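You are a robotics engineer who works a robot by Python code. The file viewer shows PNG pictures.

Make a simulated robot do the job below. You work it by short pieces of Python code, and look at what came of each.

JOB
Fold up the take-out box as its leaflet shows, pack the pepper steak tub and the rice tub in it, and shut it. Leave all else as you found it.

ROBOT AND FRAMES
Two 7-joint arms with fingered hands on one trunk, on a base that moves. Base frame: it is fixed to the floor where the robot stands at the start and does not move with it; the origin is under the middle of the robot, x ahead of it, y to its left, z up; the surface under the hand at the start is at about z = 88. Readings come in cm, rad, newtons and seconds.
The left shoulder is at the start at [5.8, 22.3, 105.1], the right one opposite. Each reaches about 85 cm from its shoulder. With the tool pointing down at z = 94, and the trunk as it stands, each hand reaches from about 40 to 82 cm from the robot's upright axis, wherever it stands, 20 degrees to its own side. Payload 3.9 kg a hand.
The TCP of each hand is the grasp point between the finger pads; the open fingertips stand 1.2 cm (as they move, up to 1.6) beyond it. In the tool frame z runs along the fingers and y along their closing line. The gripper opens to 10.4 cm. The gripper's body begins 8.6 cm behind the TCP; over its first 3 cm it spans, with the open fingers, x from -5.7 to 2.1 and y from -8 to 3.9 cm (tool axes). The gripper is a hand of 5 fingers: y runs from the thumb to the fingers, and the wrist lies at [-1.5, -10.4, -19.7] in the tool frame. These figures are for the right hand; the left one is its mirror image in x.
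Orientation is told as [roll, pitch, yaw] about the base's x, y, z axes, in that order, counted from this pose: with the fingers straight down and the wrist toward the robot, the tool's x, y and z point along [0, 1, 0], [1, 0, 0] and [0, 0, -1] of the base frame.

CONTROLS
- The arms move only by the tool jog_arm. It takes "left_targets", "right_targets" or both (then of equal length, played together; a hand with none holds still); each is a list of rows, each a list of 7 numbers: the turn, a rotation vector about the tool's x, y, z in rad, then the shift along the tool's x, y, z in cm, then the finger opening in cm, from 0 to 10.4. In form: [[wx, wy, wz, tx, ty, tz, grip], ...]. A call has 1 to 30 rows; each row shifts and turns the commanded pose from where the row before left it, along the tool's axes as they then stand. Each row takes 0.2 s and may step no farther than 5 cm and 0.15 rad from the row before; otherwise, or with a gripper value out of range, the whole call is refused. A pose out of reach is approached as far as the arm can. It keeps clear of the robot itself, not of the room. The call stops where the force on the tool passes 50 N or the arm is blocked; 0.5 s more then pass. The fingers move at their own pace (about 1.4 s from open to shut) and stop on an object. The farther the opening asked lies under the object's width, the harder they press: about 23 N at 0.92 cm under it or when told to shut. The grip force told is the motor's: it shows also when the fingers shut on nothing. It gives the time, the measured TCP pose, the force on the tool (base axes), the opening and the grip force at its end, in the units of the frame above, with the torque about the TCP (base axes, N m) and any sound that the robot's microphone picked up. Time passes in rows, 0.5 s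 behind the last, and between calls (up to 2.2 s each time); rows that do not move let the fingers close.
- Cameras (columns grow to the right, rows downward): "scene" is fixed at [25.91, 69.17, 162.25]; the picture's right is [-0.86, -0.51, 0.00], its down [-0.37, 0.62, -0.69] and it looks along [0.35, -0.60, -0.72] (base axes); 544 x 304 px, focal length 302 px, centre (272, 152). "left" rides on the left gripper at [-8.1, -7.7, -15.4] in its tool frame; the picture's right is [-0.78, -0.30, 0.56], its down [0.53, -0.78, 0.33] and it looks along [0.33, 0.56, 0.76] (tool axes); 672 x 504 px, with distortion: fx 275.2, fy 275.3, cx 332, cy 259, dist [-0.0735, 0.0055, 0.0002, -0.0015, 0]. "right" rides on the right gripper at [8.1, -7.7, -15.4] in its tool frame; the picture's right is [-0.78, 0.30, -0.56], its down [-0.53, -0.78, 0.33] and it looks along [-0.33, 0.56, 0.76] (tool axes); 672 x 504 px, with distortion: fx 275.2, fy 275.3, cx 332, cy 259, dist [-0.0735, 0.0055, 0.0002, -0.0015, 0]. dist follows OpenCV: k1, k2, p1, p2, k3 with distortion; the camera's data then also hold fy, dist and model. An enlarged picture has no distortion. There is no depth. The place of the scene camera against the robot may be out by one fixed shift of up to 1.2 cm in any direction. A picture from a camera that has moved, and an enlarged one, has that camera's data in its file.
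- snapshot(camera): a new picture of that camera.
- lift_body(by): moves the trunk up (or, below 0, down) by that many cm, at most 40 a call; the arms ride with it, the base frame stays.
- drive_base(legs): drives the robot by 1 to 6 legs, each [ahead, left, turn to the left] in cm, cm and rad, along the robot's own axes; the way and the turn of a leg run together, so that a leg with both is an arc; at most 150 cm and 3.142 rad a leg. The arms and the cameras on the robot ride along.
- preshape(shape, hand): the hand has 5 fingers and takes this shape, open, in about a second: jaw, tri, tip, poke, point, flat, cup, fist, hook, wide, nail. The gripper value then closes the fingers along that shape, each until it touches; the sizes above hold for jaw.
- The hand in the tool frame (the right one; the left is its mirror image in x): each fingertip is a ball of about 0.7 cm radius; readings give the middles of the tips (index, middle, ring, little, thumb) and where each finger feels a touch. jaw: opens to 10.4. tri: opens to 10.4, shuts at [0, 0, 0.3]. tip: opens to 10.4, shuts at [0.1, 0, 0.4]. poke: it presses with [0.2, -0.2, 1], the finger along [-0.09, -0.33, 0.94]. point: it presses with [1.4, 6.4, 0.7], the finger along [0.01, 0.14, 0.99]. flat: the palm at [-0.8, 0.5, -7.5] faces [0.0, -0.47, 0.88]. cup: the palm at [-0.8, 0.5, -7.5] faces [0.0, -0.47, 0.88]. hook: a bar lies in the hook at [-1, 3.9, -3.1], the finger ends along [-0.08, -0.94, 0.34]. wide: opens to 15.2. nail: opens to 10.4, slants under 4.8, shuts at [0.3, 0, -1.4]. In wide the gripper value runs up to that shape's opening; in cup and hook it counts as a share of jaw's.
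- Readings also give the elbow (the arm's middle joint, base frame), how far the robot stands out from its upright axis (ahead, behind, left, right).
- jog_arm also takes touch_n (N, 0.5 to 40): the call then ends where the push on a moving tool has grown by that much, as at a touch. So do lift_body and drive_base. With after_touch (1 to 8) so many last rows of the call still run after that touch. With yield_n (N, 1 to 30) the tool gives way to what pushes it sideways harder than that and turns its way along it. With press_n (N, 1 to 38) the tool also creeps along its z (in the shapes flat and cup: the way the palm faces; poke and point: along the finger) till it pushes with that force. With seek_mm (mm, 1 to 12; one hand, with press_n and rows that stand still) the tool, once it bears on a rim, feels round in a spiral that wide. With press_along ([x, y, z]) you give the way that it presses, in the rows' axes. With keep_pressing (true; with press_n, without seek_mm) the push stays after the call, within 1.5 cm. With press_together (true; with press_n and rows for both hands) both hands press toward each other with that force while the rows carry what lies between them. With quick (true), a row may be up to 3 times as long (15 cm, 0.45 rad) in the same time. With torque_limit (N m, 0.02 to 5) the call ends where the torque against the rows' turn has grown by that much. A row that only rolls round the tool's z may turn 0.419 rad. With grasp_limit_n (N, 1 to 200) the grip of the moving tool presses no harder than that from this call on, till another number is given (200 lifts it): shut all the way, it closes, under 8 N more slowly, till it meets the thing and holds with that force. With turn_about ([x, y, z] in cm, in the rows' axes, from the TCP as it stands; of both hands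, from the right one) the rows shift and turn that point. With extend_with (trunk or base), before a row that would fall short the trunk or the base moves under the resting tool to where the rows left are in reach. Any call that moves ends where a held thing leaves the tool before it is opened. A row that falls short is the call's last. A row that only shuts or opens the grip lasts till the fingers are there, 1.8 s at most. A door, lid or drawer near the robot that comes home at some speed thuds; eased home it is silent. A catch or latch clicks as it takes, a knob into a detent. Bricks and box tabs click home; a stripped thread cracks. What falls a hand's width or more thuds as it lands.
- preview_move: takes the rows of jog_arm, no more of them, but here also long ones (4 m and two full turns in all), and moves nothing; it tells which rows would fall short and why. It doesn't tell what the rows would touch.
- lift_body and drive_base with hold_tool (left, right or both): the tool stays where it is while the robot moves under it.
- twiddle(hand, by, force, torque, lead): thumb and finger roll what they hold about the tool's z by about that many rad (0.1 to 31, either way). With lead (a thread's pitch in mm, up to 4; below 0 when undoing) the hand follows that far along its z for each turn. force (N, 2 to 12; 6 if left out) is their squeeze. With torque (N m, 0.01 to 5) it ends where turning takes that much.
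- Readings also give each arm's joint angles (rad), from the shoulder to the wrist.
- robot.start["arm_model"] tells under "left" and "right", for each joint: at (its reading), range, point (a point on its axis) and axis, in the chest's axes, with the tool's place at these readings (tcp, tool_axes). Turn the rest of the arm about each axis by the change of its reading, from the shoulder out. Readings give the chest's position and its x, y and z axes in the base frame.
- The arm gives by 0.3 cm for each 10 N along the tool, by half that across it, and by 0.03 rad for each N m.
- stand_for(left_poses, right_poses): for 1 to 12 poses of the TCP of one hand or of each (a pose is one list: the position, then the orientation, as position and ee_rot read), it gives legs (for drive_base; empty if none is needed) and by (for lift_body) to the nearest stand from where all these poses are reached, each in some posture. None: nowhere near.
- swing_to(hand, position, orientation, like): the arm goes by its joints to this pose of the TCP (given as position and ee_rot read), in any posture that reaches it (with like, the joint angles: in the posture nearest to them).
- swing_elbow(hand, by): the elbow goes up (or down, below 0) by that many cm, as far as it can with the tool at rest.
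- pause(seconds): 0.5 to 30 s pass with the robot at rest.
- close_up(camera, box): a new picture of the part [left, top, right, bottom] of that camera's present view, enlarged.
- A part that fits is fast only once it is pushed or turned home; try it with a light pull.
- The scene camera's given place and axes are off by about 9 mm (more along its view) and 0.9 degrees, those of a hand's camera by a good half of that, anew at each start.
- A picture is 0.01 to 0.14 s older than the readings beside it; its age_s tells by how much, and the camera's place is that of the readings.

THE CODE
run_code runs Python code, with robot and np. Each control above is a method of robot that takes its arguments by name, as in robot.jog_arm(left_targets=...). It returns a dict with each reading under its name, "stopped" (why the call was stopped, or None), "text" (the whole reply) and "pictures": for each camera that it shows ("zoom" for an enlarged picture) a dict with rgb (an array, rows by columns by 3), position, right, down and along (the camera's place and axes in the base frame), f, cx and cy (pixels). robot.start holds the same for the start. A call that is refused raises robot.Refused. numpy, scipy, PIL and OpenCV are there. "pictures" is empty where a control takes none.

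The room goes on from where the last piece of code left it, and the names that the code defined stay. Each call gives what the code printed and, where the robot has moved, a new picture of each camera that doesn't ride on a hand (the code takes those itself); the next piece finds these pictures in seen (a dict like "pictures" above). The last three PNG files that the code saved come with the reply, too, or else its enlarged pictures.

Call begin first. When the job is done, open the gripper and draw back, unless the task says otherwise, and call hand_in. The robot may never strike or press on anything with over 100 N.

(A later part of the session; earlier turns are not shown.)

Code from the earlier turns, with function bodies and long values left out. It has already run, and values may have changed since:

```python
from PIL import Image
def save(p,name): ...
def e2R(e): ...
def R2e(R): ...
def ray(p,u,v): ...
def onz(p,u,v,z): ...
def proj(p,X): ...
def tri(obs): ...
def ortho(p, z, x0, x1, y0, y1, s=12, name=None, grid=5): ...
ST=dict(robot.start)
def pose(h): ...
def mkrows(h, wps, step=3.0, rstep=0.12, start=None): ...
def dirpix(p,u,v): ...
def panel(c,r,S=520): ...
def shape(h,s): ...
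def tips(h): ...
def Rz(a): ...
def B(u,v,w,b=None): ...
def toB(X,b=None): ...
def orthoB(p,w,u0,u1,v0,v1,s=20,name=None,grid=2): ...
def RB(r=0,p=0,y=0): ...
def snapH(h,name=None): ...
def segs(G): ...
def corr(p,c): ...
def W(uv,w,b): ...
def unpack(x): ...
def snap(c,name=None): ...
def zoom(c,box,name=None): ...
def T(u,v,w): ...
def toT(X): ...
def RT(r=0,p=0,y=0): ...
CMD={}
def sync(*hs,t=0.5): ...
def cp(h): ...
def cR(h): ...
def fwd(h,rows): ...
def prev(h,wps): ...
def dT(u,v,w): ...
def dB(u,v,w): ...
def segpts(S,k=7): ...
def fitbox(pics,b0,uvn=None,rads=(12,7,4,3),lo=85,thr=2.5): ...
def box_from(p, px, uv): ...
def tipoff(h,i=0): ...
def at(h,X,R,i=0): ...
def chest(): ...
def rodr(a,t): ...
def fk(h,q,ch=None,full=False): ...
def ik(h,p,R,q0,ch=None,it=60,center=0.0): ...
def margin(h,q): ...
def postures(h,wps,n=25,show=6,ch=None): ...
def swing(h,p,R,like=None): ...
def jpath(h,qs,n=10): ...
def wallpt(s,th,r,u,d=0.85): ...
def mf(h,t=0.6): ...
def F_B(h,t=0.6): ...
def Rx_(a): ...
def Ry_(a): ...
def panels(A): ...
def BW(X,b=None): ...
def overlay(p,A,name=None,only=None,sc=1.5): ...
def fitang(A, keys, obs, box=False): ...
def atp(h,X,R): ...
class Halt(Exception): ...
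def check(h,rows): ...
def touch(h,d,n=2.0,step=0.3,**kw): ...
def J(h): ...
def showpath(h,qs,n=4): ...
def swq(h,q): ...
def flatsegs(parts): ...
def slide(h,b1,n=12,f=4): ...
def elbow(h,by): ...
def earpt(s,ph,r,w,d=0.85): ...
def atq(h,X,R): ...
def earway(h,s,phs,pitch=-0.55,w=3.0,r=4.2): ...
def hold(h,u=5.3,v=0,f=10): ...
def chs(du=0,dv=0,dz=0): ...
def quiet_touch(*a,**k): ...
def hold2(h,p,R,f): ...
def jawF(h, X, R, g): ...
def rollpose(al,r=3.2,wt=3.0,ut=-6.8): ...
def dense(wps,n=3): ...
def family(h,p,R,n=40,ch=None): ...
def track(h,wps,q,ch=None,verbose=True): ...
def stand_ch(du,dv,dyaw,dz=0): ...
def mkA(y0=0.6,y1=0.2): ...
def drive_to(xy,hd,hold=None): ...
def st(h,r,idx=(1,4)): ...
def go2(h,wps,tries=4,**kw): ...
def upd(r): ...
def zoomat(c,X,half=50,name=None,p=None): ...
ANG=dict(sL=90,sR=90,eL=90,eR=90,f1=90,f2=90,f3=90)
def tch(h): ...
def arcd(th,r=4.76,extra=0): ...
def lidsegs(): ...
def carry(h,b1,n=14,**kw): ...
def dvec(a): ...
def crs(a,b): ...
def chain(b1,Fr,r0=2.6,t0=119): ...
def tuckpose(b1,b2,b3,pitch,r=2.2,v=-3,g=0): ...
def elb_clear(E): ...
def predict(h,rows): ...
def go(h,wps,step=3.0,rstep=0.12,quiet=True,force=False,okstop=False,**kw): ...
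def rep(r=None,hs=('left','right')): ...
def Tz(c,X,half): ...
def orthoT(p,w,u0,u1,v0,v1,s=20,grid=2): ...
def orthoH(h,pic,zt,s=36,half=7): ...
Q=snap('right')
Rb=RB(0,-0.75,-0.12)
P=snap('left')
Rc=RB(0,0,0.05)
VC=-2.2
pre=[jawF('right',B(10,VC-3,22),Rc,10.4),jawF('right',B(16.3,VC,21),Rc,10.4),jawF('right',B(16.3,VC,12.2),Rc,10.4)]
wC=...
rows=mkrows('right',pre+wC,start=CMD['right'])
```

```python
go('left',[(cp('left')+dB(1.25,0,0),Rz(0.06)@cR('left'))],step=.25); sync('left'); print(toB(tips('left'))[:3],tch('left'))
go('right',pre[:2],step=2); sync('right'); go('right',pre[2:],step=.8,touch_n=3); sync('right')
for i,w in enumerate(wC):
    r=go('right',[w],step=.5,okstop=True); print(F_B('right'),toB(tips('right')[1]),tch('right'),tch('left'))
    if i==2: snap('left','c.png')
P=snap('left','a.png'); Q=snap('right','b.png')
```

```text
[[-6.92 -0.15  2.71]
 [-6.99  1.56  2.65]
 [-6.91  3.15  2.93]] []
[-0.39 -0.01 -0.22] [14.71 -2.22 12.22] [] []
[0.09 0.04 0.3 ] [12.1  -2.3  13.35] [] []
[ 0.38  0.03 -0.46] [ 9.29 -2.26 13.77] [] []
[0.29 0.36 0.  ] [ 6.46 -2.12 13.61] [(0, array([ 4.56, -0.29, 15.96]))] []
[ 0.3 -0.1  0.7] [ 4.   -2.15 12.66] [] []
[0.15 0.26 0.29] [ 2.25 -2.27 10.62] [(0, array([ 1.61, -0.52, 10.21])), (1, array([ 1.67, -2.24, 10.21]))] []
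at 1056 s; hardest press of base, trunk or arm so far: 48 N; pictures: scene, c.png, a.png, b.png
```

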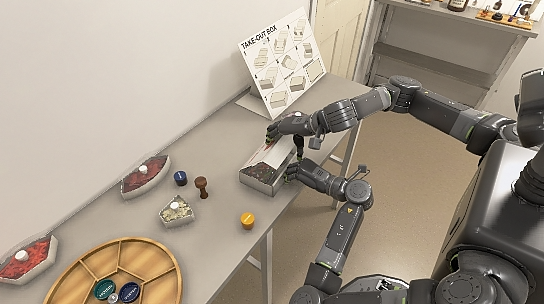

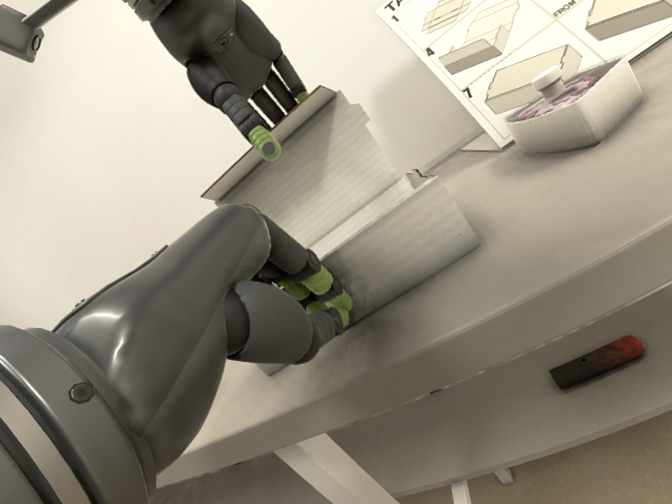

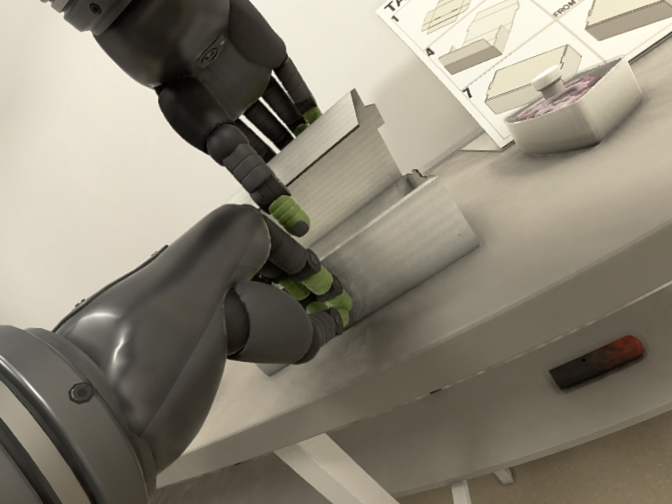

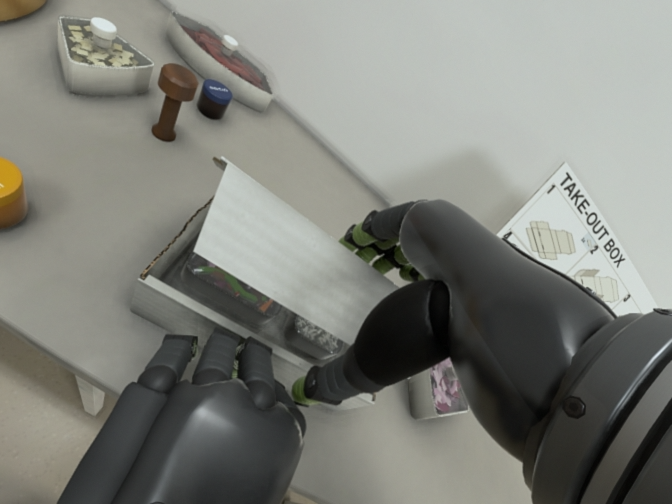

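```python
A_=dict(ANG,b1=85,b2=55,b3=78)
fitang(A_,['b1','b2','b3'],[(Q,'b3',1,193,251),(Q,'b3',0,227,163),(P,'b3',2,359,125),(P,'b3',3,352,90),(P,'b2',9,384,124),(Q,'f1',1,140,276),(P,'f1',3,480,245),(P,'f1',2,438,177)],box=True)
def chainpts(A): Pn=panels(A); return 'H2',Pn['b1'][1][[0,2]],'corner',Pn['b3'][0][[0,2]],'tip',Pn['b3'][1][[0,2]]
print(*chainpts(A_)); print(toB(tips('right'))[[1,4]])
overlay(P,A_,'a.png'); overlay(Q,A_,'b.png'); zoomat('scene',B(0,0,6),50,'c.png');
```

```text
{'b1': 89.6, 'b2': 46.2, 'b3': 77.5} res [-1.  1.  1. -0. -1.  1. -2.  2.  2. -2. -0.  0.  1. -1. -2. -2.] (array([-6.94,  0.43]), np.float64(0.096))
H2 [6.09 5.6 ] corner [-1.87 13.34] tip [-5.85 10.72]
[[ 2.1  -2.26 10.62]
 [-8.43 -1.52  8.58]]
at 1056 s; hardest press of base, trunk or arm so far: 48 N; pictures: a.png, b.png, c.png
```

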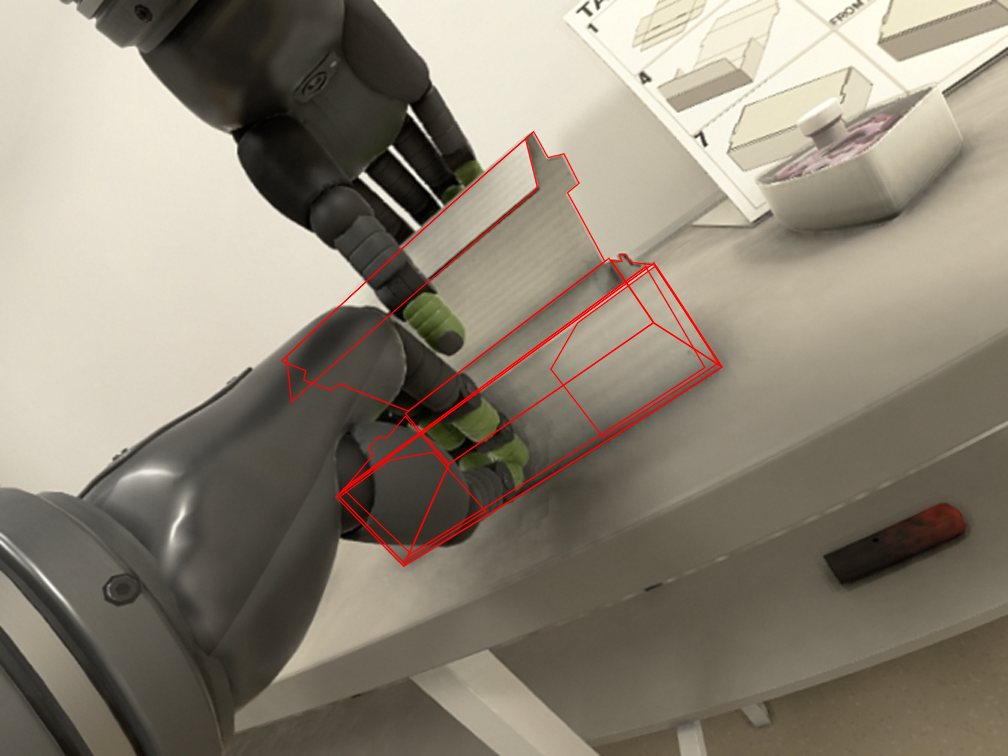

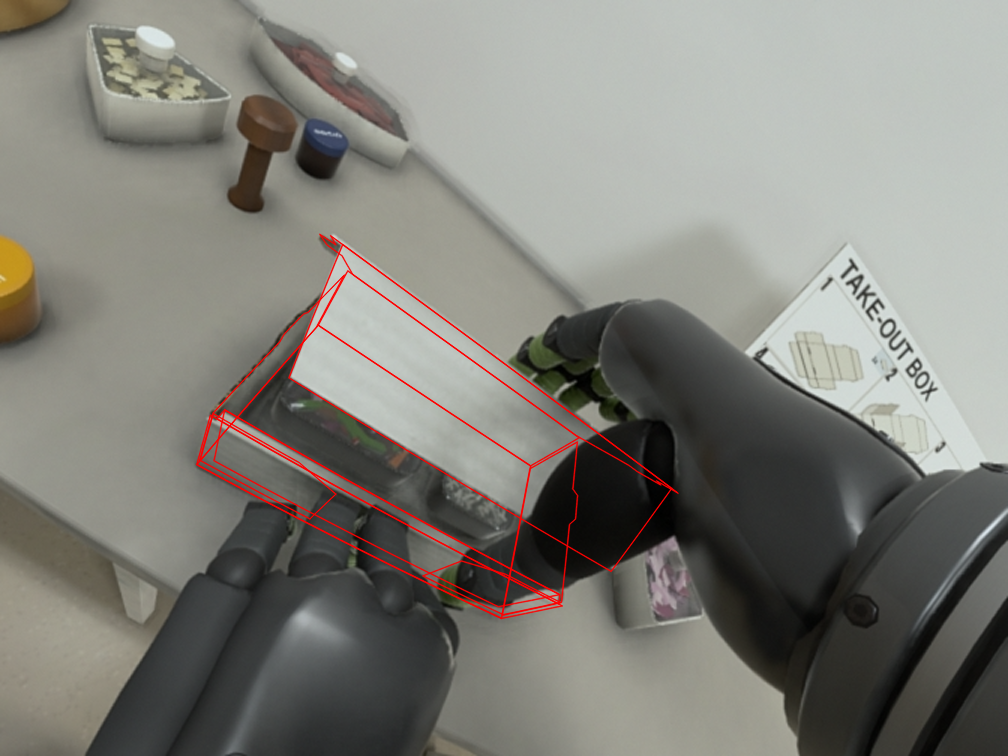

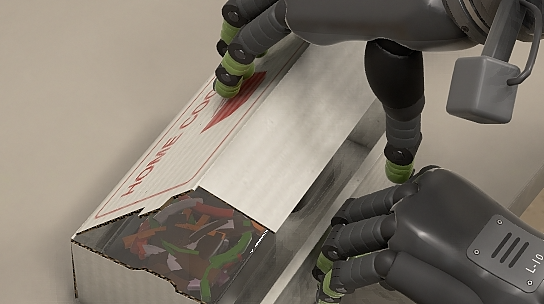

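```python
def ft(f,t):
    f=np.array(f,float);t=np.array(t,float); d=f-t; g=float(np.linalg.norm(d)-1.5)
    return jawF('right',B(f[0],VC,f[1]),RB(0,-np.arctan2(d[1],d[0]),0.05),g)
for f,t in (((1.7,10.1),(-8.2,10.0)),((1.5,9.5),(-7.4,9.7)),((2.0,9.5),(-5.8,9.5)),((2.6,9.4),(-4.3,9.0))):
    r=go2('right',[ft(f,t)+(5,),(None,None,None,2)],grasp_limit_n=4); print(F_B('right'),toB(tips('right'))[[1,4]][:,[0,2]].ravel(),ST['right_width'],tch('right'))
P=snap('left'); Q=snap('right'); A_=dict(ANG,b1=72,b2=76,b3=88)
overlay(P,A_,'a.png',only=['b3','f2']); overlay(Q,A_,'b.png',only=['b3','f2']); zoomat('scene',B(0,0,6),50,'c.png');
```

```text
[0.35 0.46 0.59] [ 1.96 10.3  -8.11 10.21] 8.61 [(1, array([ 1.51, -2.4 ,  9.74]))]
[ 0.05 -0.07  0.84] [ 1.45  9.55 -7.49  9.67] 7.67 [(0, array([ 0.93, -0.64,  9.06]))]
[0.23 0.39 0.69] [ 1.87  9.64 -5.65  9.7 ] 5.85 [(1, array([ 1.72, -1.82,  8.79])), (4, array([-5.05, -1.22,  9.28]))]
t=1065.7 STOP:stopped in row 7 (right hand): the held thing left the tool; the commanded pose is now the measured one
  right T=[-7.52 -1.14  9.6 ] e=[-0.004, -0.057, 0.052] F=[-0.3 -0.2  0.6] w=5.58 g=0.0 elbT=[-31. -31.  22.]
  | right_touch: [-, -, -, -, [-0.04, -3.0, 0.45]]
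[-1.47 -0.12  1.19] [ 2.74  9.37 -4.2   9.11] 5.44 [(4, array([-3.61, -1.69,  8.83]))]
at 1067 s; hardest press of base, trunk or arm so far: 48 N; pictures: scene, a.png, b.png, c.png
```

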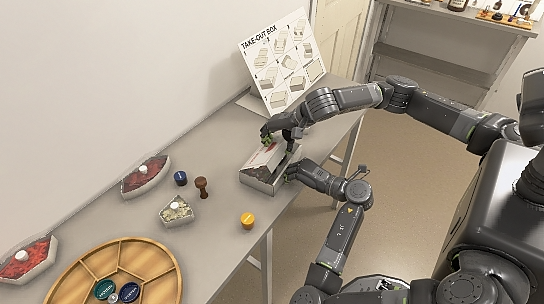

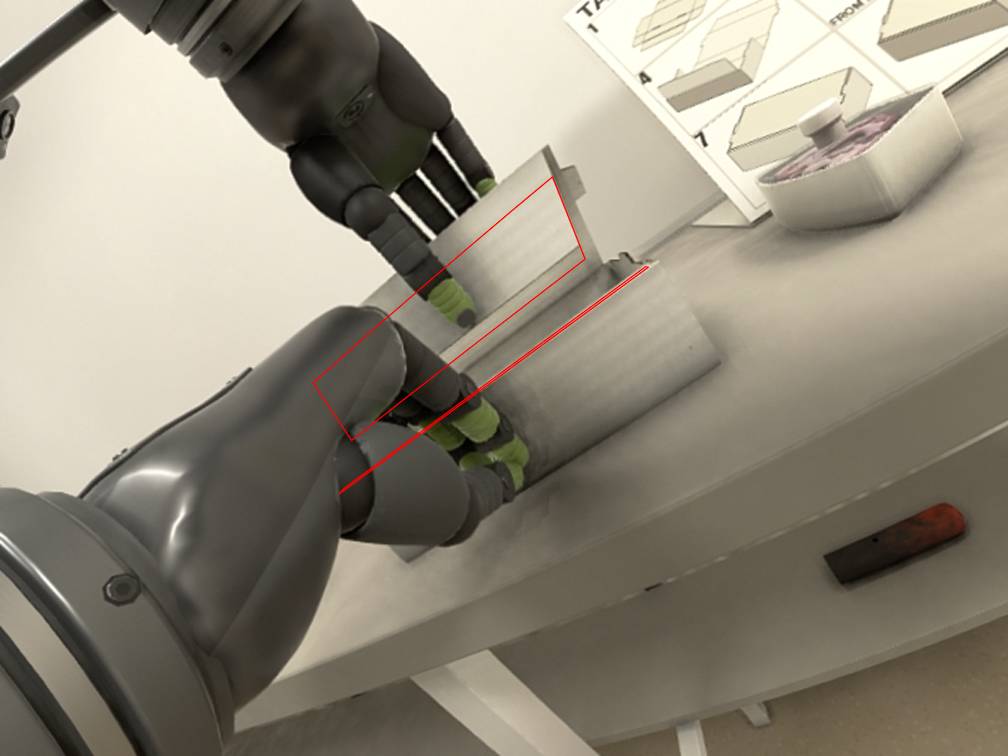

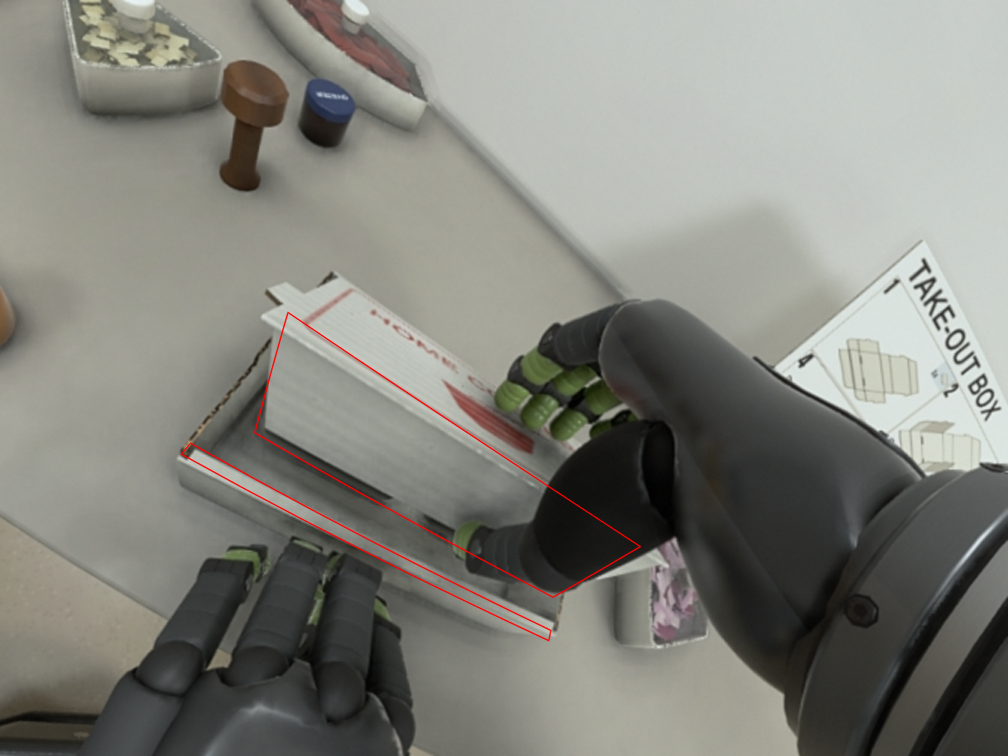

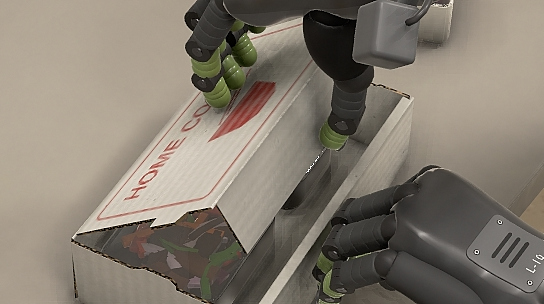

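```python
k=1/1.5
A_=dict(ANG,b1=85,b2=58,b3=100)
fitang(A_,['b1','b2','b3'],[(Q,'b3',1,265*k,427*k),(Q,'b2',5,261*k,317*k),(P,'b3',2,577*k,243*k),(P,'b2',6,548*k,144*k),(Q,'b1',1,333*k,272*k)])
print(*chainpts(A_)); print(toB(tips('right'))[[1,4]])
```

```text
{'b1': 92.8, 'b2': 49.4, 'b3': 113.9} res [-4. -2. -5. -5.  0.  4. -2. -1.  2. -1.] 
H2 [5.78 5.59] corner [-2.99 12.39] tip [-4.13  7.77]
[[ 2.74 -2.44  9.37]
 [-4.2  -1.68  9.11]]
at 1067 s; hardest press of base, trunk or arm so far: 48 N; pictures: none, as the robot has not moved
```

```python
sync('right')
for f,t in (((2.1,9.1),(-4.6,7.9)),((1.7,8.6),(-5.0,6.95)),((1.3,7.95),(-5.4,6.85))):
    r=go2('right',[ft(f,t)+(4,),(None,None,None,1)],grasp_limit_n=4); print(F_B('right'),toB(tips('right'))[[1,4]][:,[0,2]].ravel(),ST['right_width'],tch('right'))
P=snap('left','a.png'); Q=snap('right','b.png'); zoomat('scene',B(0,0,6),50,'c.png');
```

```text
[ 0.57 -0.88  1.69] [ 1.99  8.97 -4.95  7.89] 5.24 [(0, array([ 1.46, -0.55,  8.62])), (1, array([ 1.89, -2.28,  8.36])), (4, array([-4.12, -1.36,  7.8 ]))]
[-0.3   0.15  1.31] [ 1.62  8.65 -5.27  7.1 ] 5.38 [(1, array([ 1.62, -2.1 ,  7.79])), (4, array([-4.62, -1.37,  7.  ]))]
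[0.58 0.11 1.84] [ 1.    7.88 -5.67  6.83] 5.26 [(1, array([ 1.04, -2.05,  7.07])), (4, array([-4.96, -1.32,  6.71]))]
at 1074 s; hardest press of base, trunk or arm so far: 48 N; pictures: scene, a.png, b.png, c.png
```

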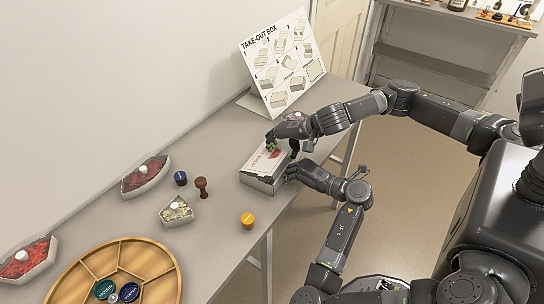

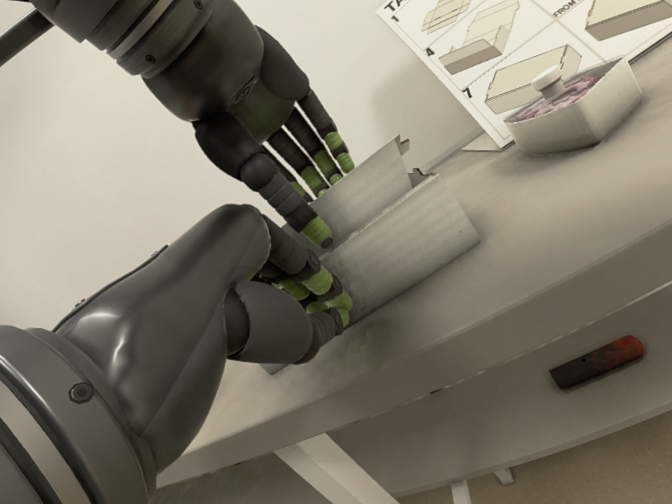

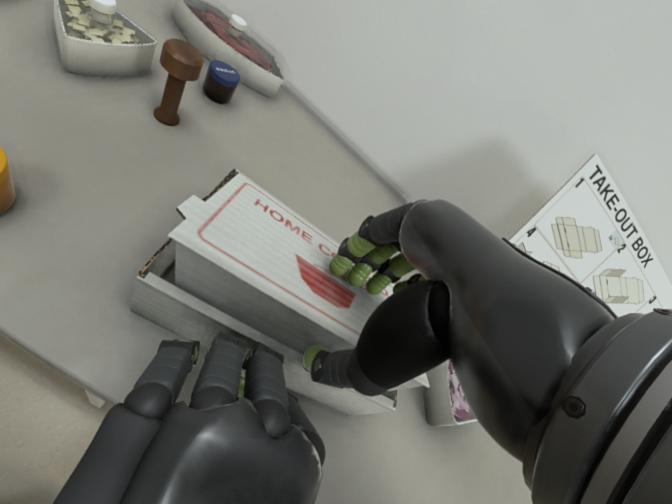

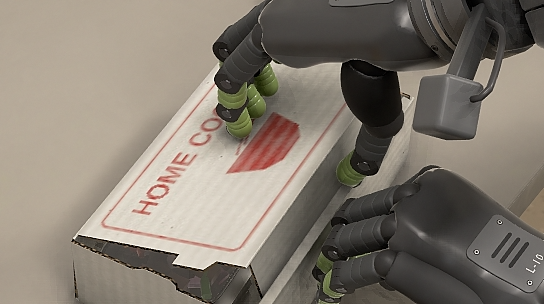

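```python
rep()
p=snap('scene','a.png')
zoomat('scene',B(0,0,4),16,'b.png')
snap('left','c.png')
for h in ['left','right']:
    print(h,[np.round(toB(t),1).tolist() for t in tips(h)], tch(h))
```

```text
t=1073.7
  left T=[-14.72   0.3    2.51] e=[0.003, -0.745, -0.056] F=[-0.7 -0.7  0. ] w=0.01 g=12.1 elbT=[-41.  29.   1.]
  right T=[-9.22 -1.    7.69] e=[0.003, -0.167, 0.058] F=[0.8 0.7 2.1] w=5.26 g=0.2 elbT=[-31. -33.  20.]
  | right_touch: [-, [-1.03, 3.24, 1.17], -, -, [0.01, -2.69, 0.54]]
left [[-7.2, 0.0, 2.5], [-7.3, 1.7, 2.5], [-7.2, 3.3, 2.8], [-7.9, 5.0, 3.8], [-7.9, 0.6, 2.1]] []
right [[0.9, -0.4, 7.9], [1.0, -2.1, 7.9], [1.1, -3.8, 8.3], [1.2, -5.4, 9.5], [-5.7, -1.4, 6.8]] [(1, array([ 1.04, -2.05,  7.07])), (4, array([-4.96, -1.32,  6.71]))]
at 1074 s; hardest press of base, trunk or arm so far: 48 N; pictures: a.png, b.png, c.png
```

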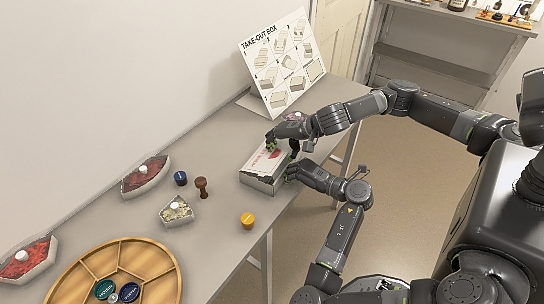

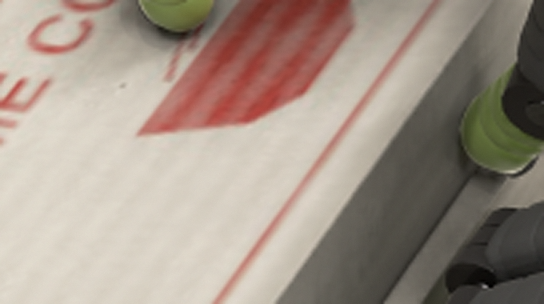

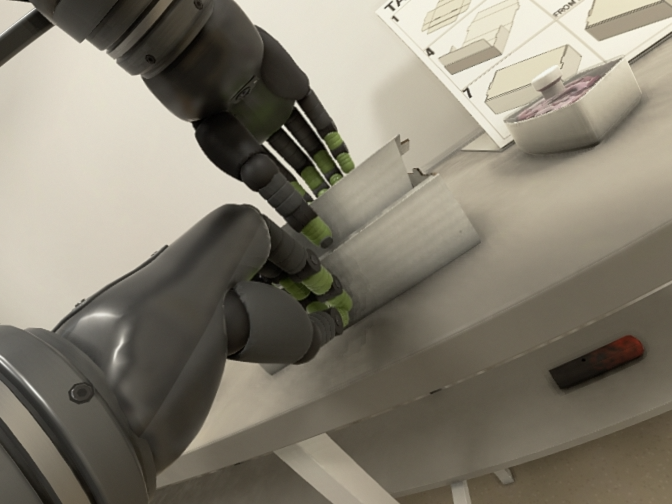

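```python
def st(h='right'):
    print(h,'tips',[np.round(toB(t),1).tolist() for t in tips(h)],'F',np.round(F_B(h),1),[(i,np.round(x,1).tolist()) for i,x in tch(h)])
r=go2('right',[ft((0.9,7.6),(-6.0,7.2))],step=0.3,rstep=0.04); st(); st('left')
r=go2('right',[ft((0.8,7.2),(-6.1,7.5))],step=0.3,rstep=0.04); st(); st('left')
zoomat('scene',B(0,0,4),45,'a.png')
snap('left','b.png'); snap('right','c.png')
```

```text
right tips [[0.6, -0.3, 7.7], [0.7, -2.0, 7.6], [1.0, -3.6, 8.1], [1.1, -5.2, 9.2], [-6.2, -1.4, 7.3]] F [-0.2  0.   0.4] []
left tips [[-7.2, 0.0, 2.5], [-7.3, 1.7, 2.5], [-7.2, 3.3, 2.8], [-7.9, 5.0, 3.8], [-7.9, 0.6, 2.1]] F [-0.1  0.1  0.3] []
right tips [[0.7, -0.4, 7.3], [0.8, -2.1, 7.3], [1.0, -3.6, 7.7], [1.3, -5.3, 8.9], [-6.2, -1.4, 7.6]] F [ 0.3 -0.1  2.2] [(1, [0.6, -1.9, 6.5])]
left tips [[-7.2, 0.0, 2.5], [-7.3, 1.7, 2.5], [-7.2, 3.3, 2.8], [-7.9, 5.0, 3.7], [-7.9, 0.7, 2.1]] F [ 0.6  0.2 -0.4] []
at 1079 s; hardest press of base, trunk or arm so far: 48 N; pictures: scene, a.png, b.png, c.png
```

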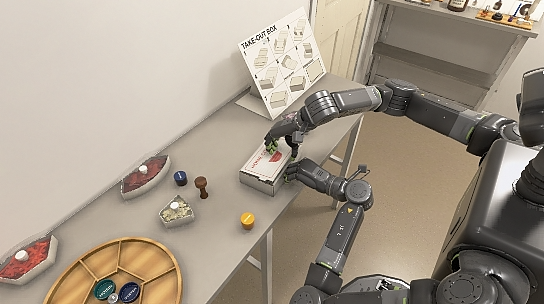

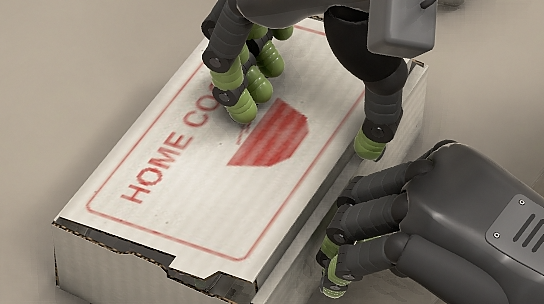

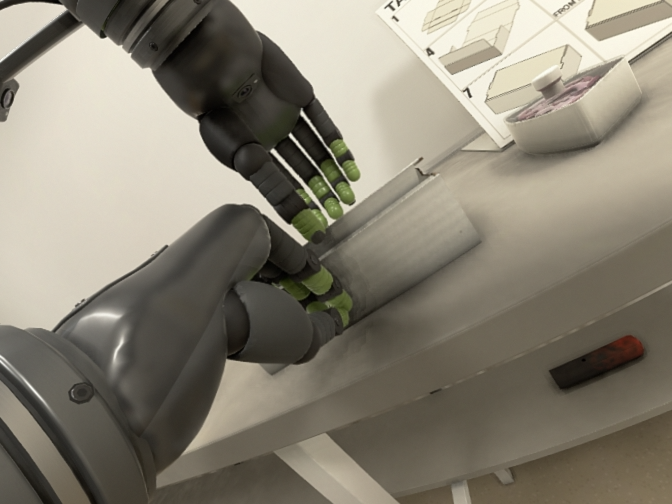

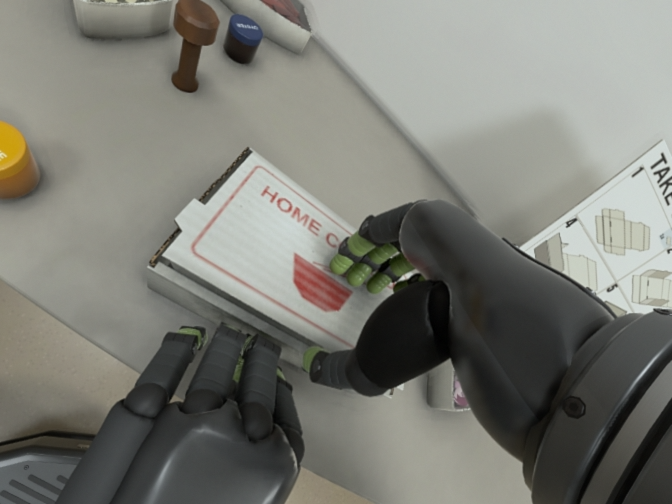

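```python
r=go2('right',[ft((0.7,6.9),(-6.1,7.7))],step=0.2,rstep=0.04); st(); st('left')
zoomat('scene',B(-1,9.6,5.5),22,'a.png')
zoomat('right',B(-1,9.6,5.5),70,'b.png'); zoomat('left',B(-3,-9.6,5.5),60,'c.png')
```

```text
right tips [[0.5, -0.5, 7.0], [0.8, -2.2, 6.9], [0.8, -3.8, 7.4], [1.3, -5.4, 8.5], [-6.3, -1.5, 7.9]] F [ 1.6 -0.3  3.1] [(0, [0.6, -0.1, 6.2]), (1, [0.4, -1.9, 6.3])]
left tips [[-7.2, 0.0, 2.5], [-7.3, 1.7, 2.5], [-7.2, 3.3, 2.8], [-7.9, 5.0, 3.8], [-7.9, 0.6, 2.1]] F [-0.1 -0.3 -0.3] []
at 1081 s; hardest press of base, trunk or arm so far: 48 N; pictures: scene, a.png, b.png, c.png
```

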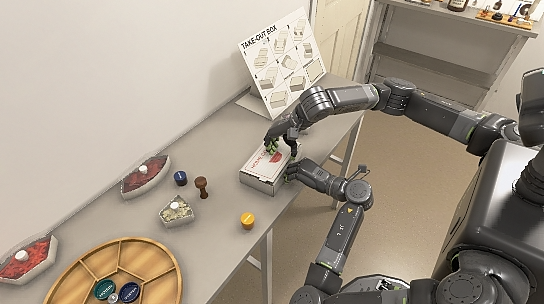

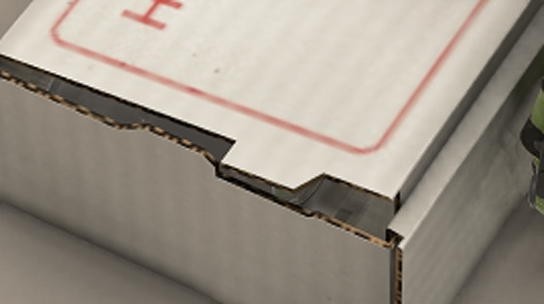

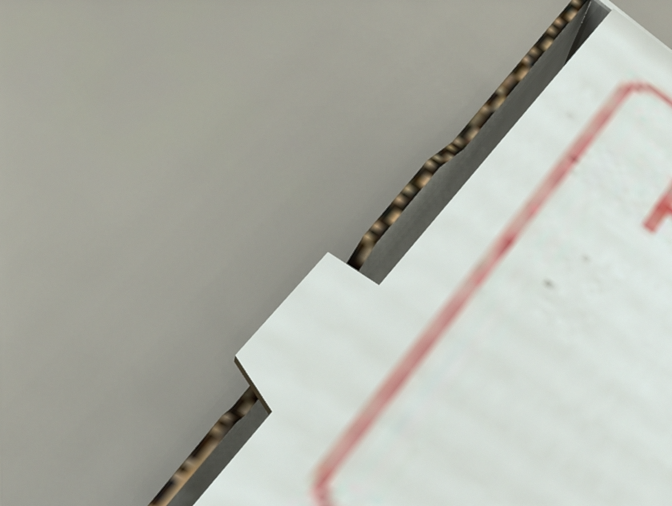

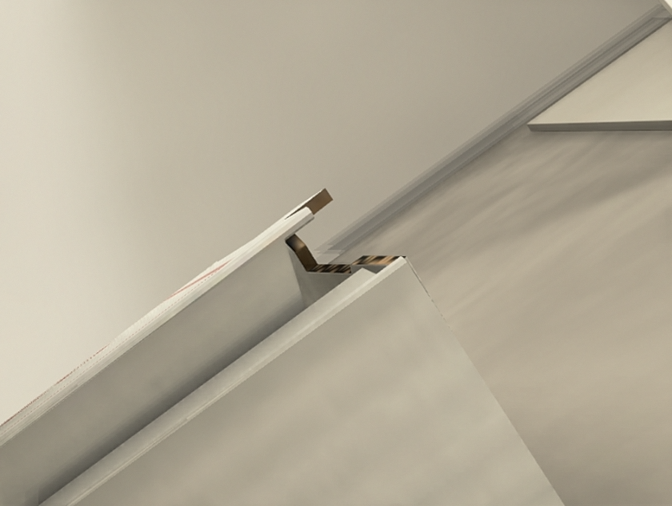

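```python
for w in [6.7,6.5]:
    r=go2('right',[ft((0.6,w),(-6.1,7.8))],step=0.15,rstep=0.04); st(); 
st('left')
zoomat('scene',B(-1,9.6,5.5),22,'a.png')
zoomat('right',B(-1,9.6,5.5),70,'b.png'); zoomat('left',B(-3,-9.6,5.5),60,'c.png')
```

```text
right tips [[0.4, -0.5, 6.8], [0.7, -2.1, 6.7], [0.8, -3.8, 7.2], [1.2, -5.3, 8.3], [-6.2, -1.4, 7.9]] F [ 1.5 -0.5  3. ] [(0, [0.5, -0.1, 6.0]), (1, [0.4, -1.9, 5.9])]
right tips [[0.3, -0.4, 6.5], [0.5, -2.3, 6.5], [0.8, -3.7, 6.9], [1.2, -5.3, 8.0], [-6.2, -1.3, 7.9]] F [ 0.2 -0.3  0.6] []
left tips [[-7.2, 0.0, 2.5], [-7.3, 1.7, 2.5], [-7.2, 3.3, 2.8], [-7.9, 5.0, 3.8], [-7.9, 0.7, 2.1]] F [0.1 0.  0. ] []
at 1085 s; hardest press of base, trunk or arm so far: 48 N; pictures: scene, a.png, b.png, c.png
```

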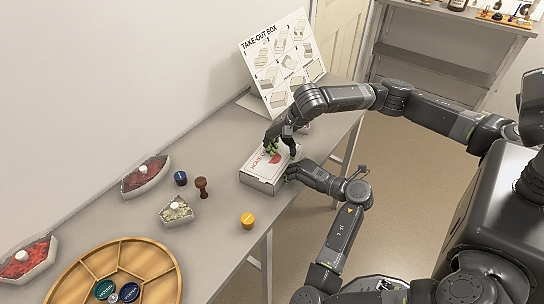

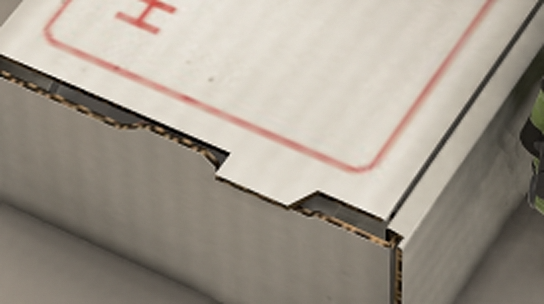

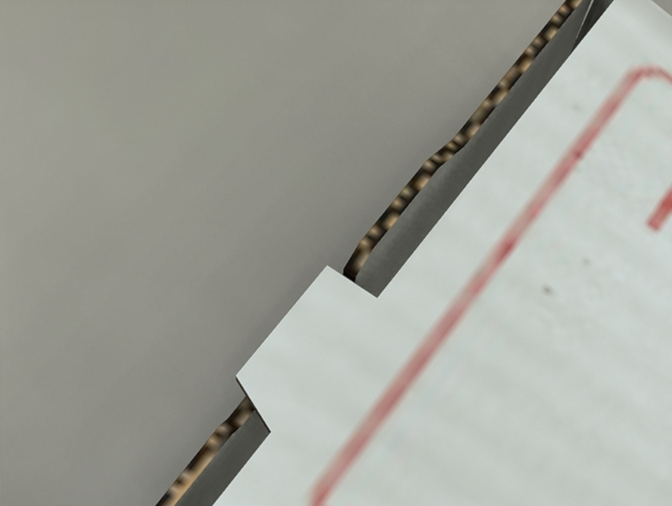

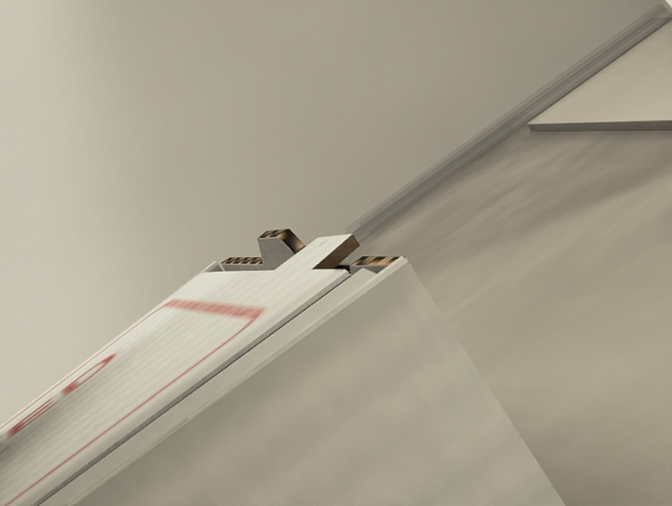

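```python
for w in [6.35,6.2,6.05]:
    r=go2('right',[ft((0.55,w),(-6.1,7.6))],step=0.1,rstep=0.04); st(); 
    if F_B('right')[2]>6: break
st('left')
zoomat('scene',B(-1,9.6,5.5),22,'a.png')
zoomat('right',B(-1,9.6,5.5),70,'b.png'); zoomat('left',B(-3,-9.6,5.5),60,'c.png')
```

```text
right tips [[0.4, -0.5, 6.5], [0.5, -2.2, 6.6], [0.8, -3.8, 6.9], [1.2, -5.3, 8.0], [-6.2, -1.4, 7.8]] F [-0.  -0.1  3.4] [(0, [0.4, -0.1, 5.7])]
right tips [[0.4, -0.3, 6.4], [0.4, -2.0, 6.5], [0.7, -3.6, 6.8], [1.2, -5.2, 7.9], [-6.3, -1.3, 7.8]] F [-0.   0.2  5.5] [(0, [0.4, 0.0, 5.6])]
left tips [[-7.3, 0.0, 2.5], [-7.3, 1.7, 2.5], [-7.2, 3.3, 2.8], [-7.9, 5.0, 3.8], [-7.9, 0.6, 2.1]] F [-0.3 -0.2 -0. ] []
at 1089 s; hardest press of base, trunk or arm so far: 48 N; pictures: scene, a.png, b.png, c.png
```

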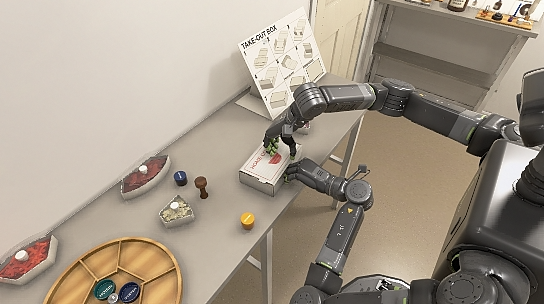

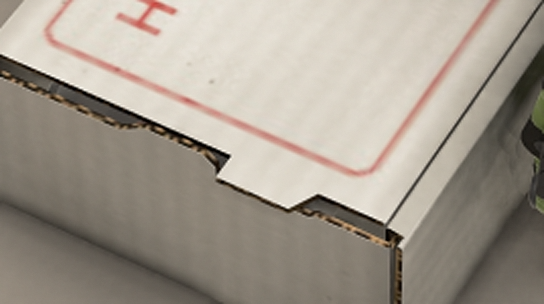

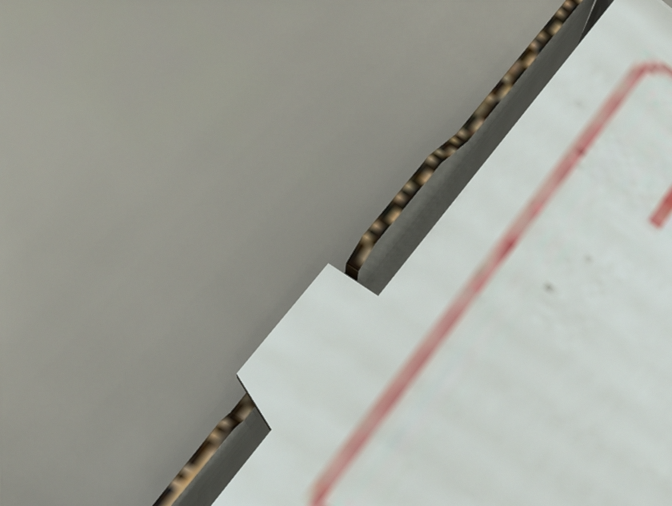

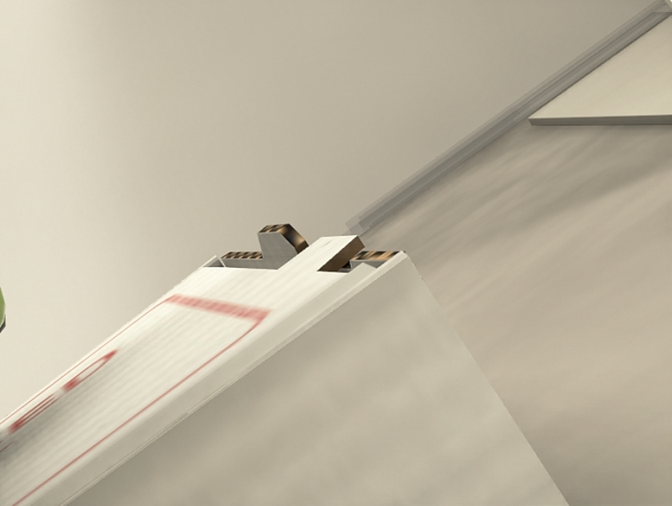

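```python
for w in [6.5,6.8,7.3,8.2]:
    r=go2('right',[ft((0.55,w),(-6.1,w+1.4))],step=0.15,rstep=0.04); st(); 
r=upd(robot.pause(seconds=3)); 
zoomat('scene',B(-1,9.6,5.5),22,'a.png')
zoomat('right',B(-1,9.6,5.5),70,'b.png'); zoomat('left',B(-3,-9.6,5.5),60,'c.png')
```

```text
right tips [[0.4, -0.4, 6.5], [0.5, -2.1, 6.6], [0.7, -3.7, 6.8], [1.2, -5.2, 7.9], [-6.2, -1.3, 7.8]] F [-0.6  0.5  1.9] [(0, [0.7, -0.1, 5.6])]
right tips [[0.5, -0.5, 6.7], [0.5, -2.2, 6.9], [0.8, -3.8, 7.1], [1.3, -5.3, 8.2], [-6.2, -1.4, 8.2]] F [-0.1  0.1 -0.1] []
right tips [[0.5, -0.5, 7.3], [0.5, -2.2, 7.4], [0.7, -3.8, 7.6], [1.2, -5.3, 8.7], [-6.2, -1.4, 8.7]] F [-0.3  0.  -0.2] []
right tips [[0.5, -0.5, 8.1], [0.5, -2.3, 8.3], [0.8, -3.9, 8.6], [1.3, -5.4, 9.7], [-6.1, -1.5, 9.6]] F [0.1 0.4 0.2] []
at 1098 s; hardest press of base, trunk or arm so far: 48 N; pictures: scene, a.png, b.png, c.png
```

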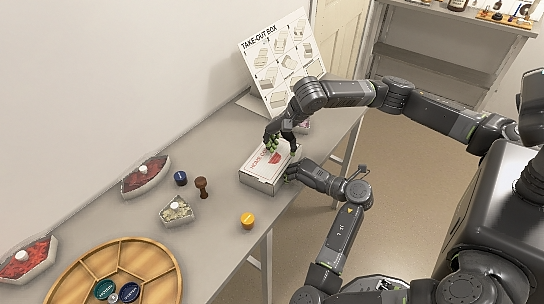

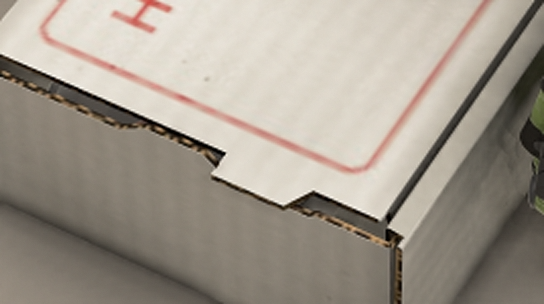

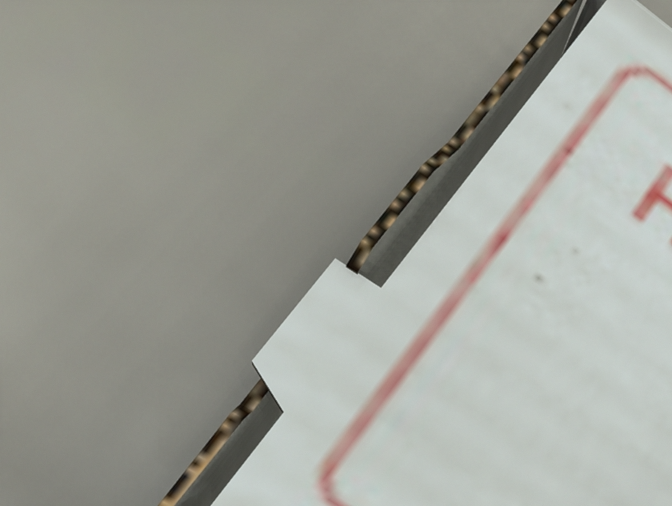

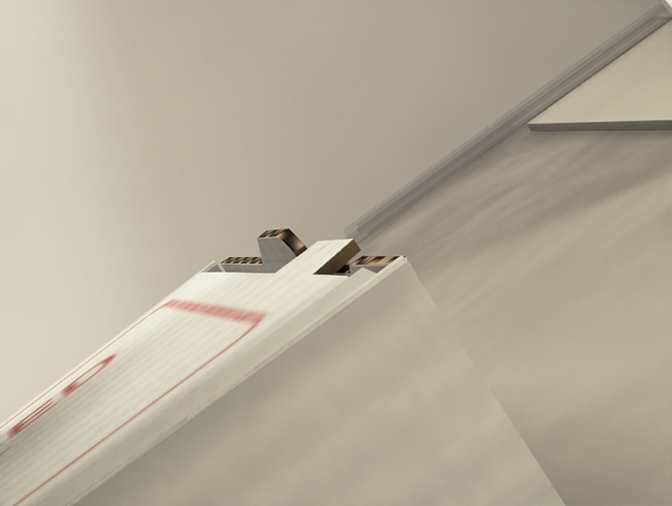

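```python
sync('left')
r=go('left',[(cp('left')+dB(-1.5,0,0.3),None)],step=0.3); st('left')
r=go('left',[(cp('left')+dB(-2.5,0,1.5),None)],step=0.6); st('left')
r=go('right',[(cp('right')+dB(0,0,3),None)],step=0.6); st()
r=upd(robot.pause(seconds=20)); rep()
zoomat('scene',B(-1,9.6,5.5),22,'a.png')
zoomat('right',B(0,0,5.5),190,'b.png'); zoomat('left',B(-3,-9.6,5.5),60,'c.png')
```

```text
left tips [[-8.6, 0.0, 2.9], [-8.7, 1.7, 2.8], [-8.6, 3.3, 3.1], [-9.3, 5.0, 4.1], [-9.2, 0.6, 2.4]] F [-0.2 -0.2  0. ] []
left tips [[-11.0, -0.0, 4.4], [-11.1, 1.7, 4.3], [-11.0, 3.3, 4.6], [-11.7, 4.9, 5.6], [-11.7, 0.6, 4.0]] F [-0.1  0.1 -0.1] []
right tips [[0.4, -0.4, 11.2], [0.4, -2.1, 11.4], [0.7, -3.7, 11.6], [1.2, -5.2, 12.7], [-6.3, -1.3, 12.7]] F [ 0.1 -0.3 -0. ] []
t=1124.9
  left T=[-18.53  -0.08   4.38] e=[0.001, -0.745, -0.056] F=[0.  0.4 0.4] w=0.01 g=11.7 elbT=[-41.  28.  -0.]
  right T=[-9.63 -1.01 12.29] e=[0.002, 0.206, 0.056] F=[-0.9  0.4 -0.6] w=5.28 g=0.1 elbT=[-30. -29.  24.]
at 1125 s; hardest press of base, trunk or arm so far: 48 N; pictures: scene, a.png, b.png, c.png
```

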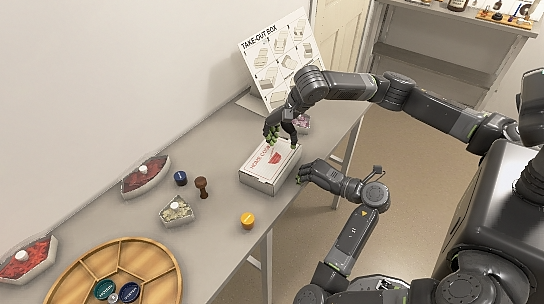

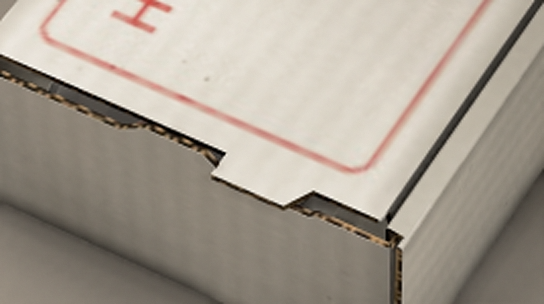

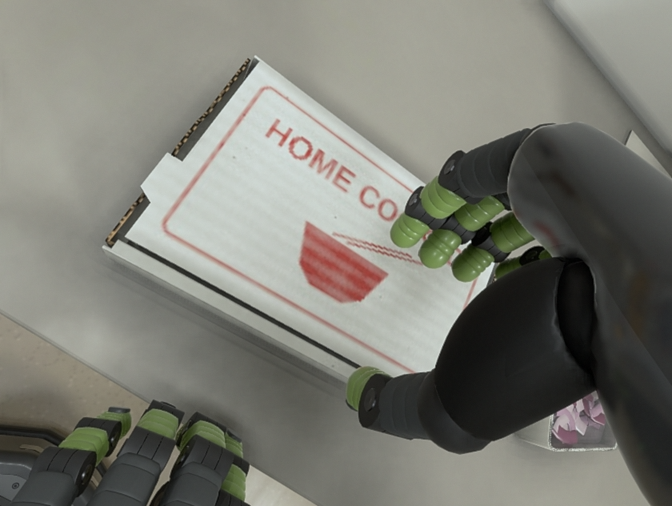

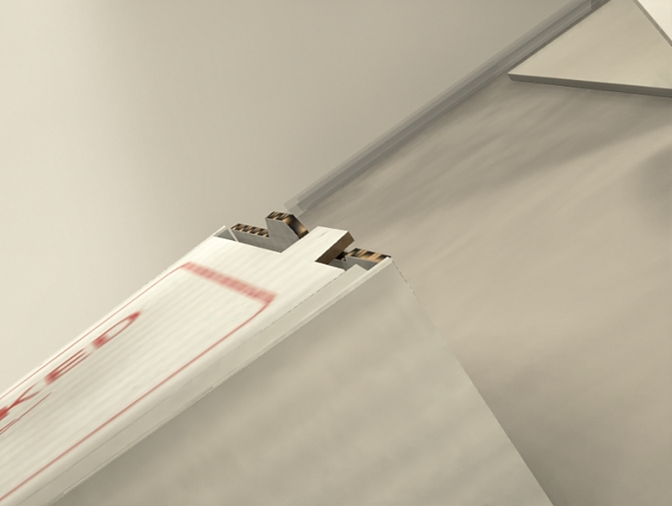

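```python
from PIL import Image
print(robot.start['pictures'].keys() if 'pictures' in robot.start else robot.start.keys())
zoom('scene',[235,5,335,125],'a.png')
p=snap('left','b.png')
S=robot.start['pictures']
im=np.hstack([S['left']['rgb'],S['right']['rgb']])
Image.fromarray(im.astype(np.uint8)).save('c.png')
```

```text
dict_keys(['scene', 'right', 'left'])
at 1125 s; hardest press of base, trunk or arm so far: 48 N; pictures: a.png, b.png, c.png
```

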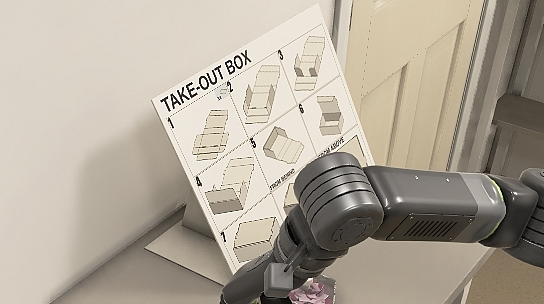

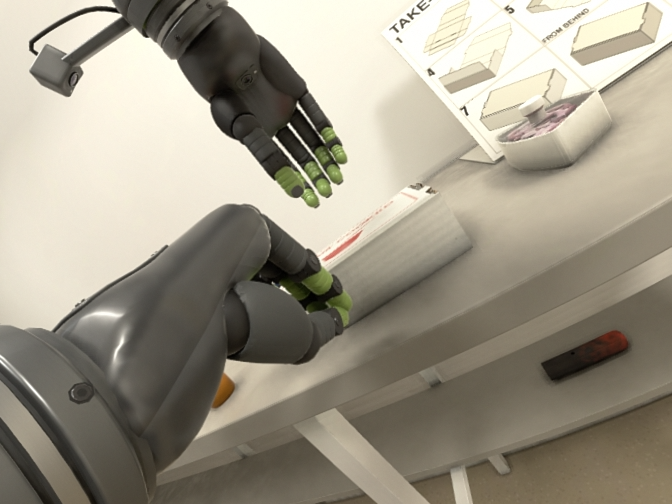

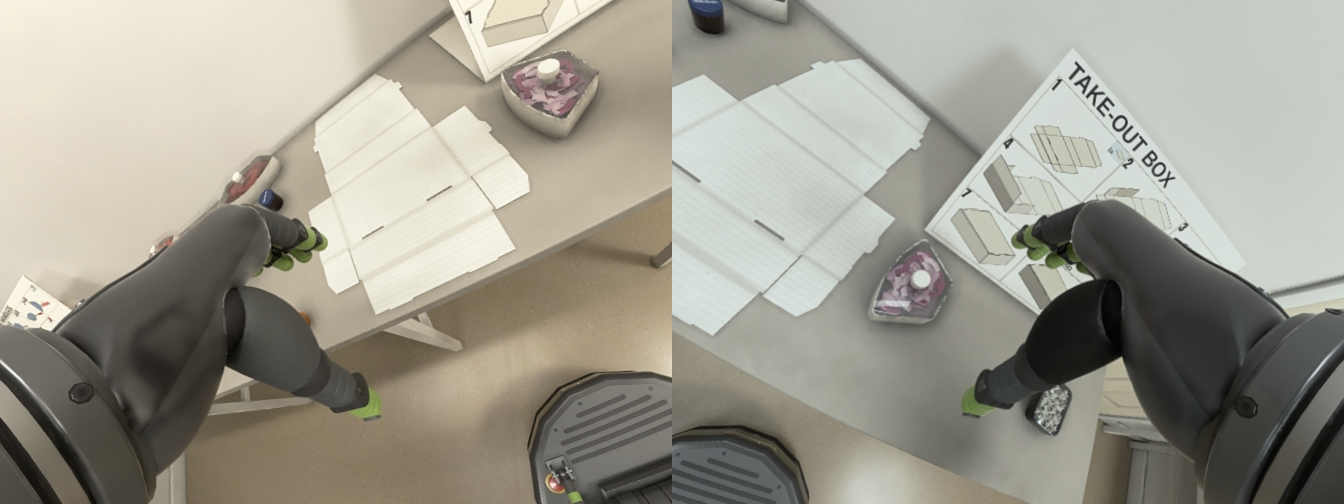

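```python
zoom('left',[500,290,672,420],'a.png')
zoom('left',[450,0,672,166],'b.png')
Image.fromarray(np.vstack([S['scene']['rgb'],snap('scene')['rgb']]).astype(np.uint8)).resize((1088,1216),Image.LANCZOS).save('c.png')
p=snap('left'); print(toT(p['position']))
```

```text
[-33.93  -8.53  10.5 ]
at 1125 s; hardest press of base, trunk or arm so far: 48 N; pictures: a.png, b.png, c.png
```

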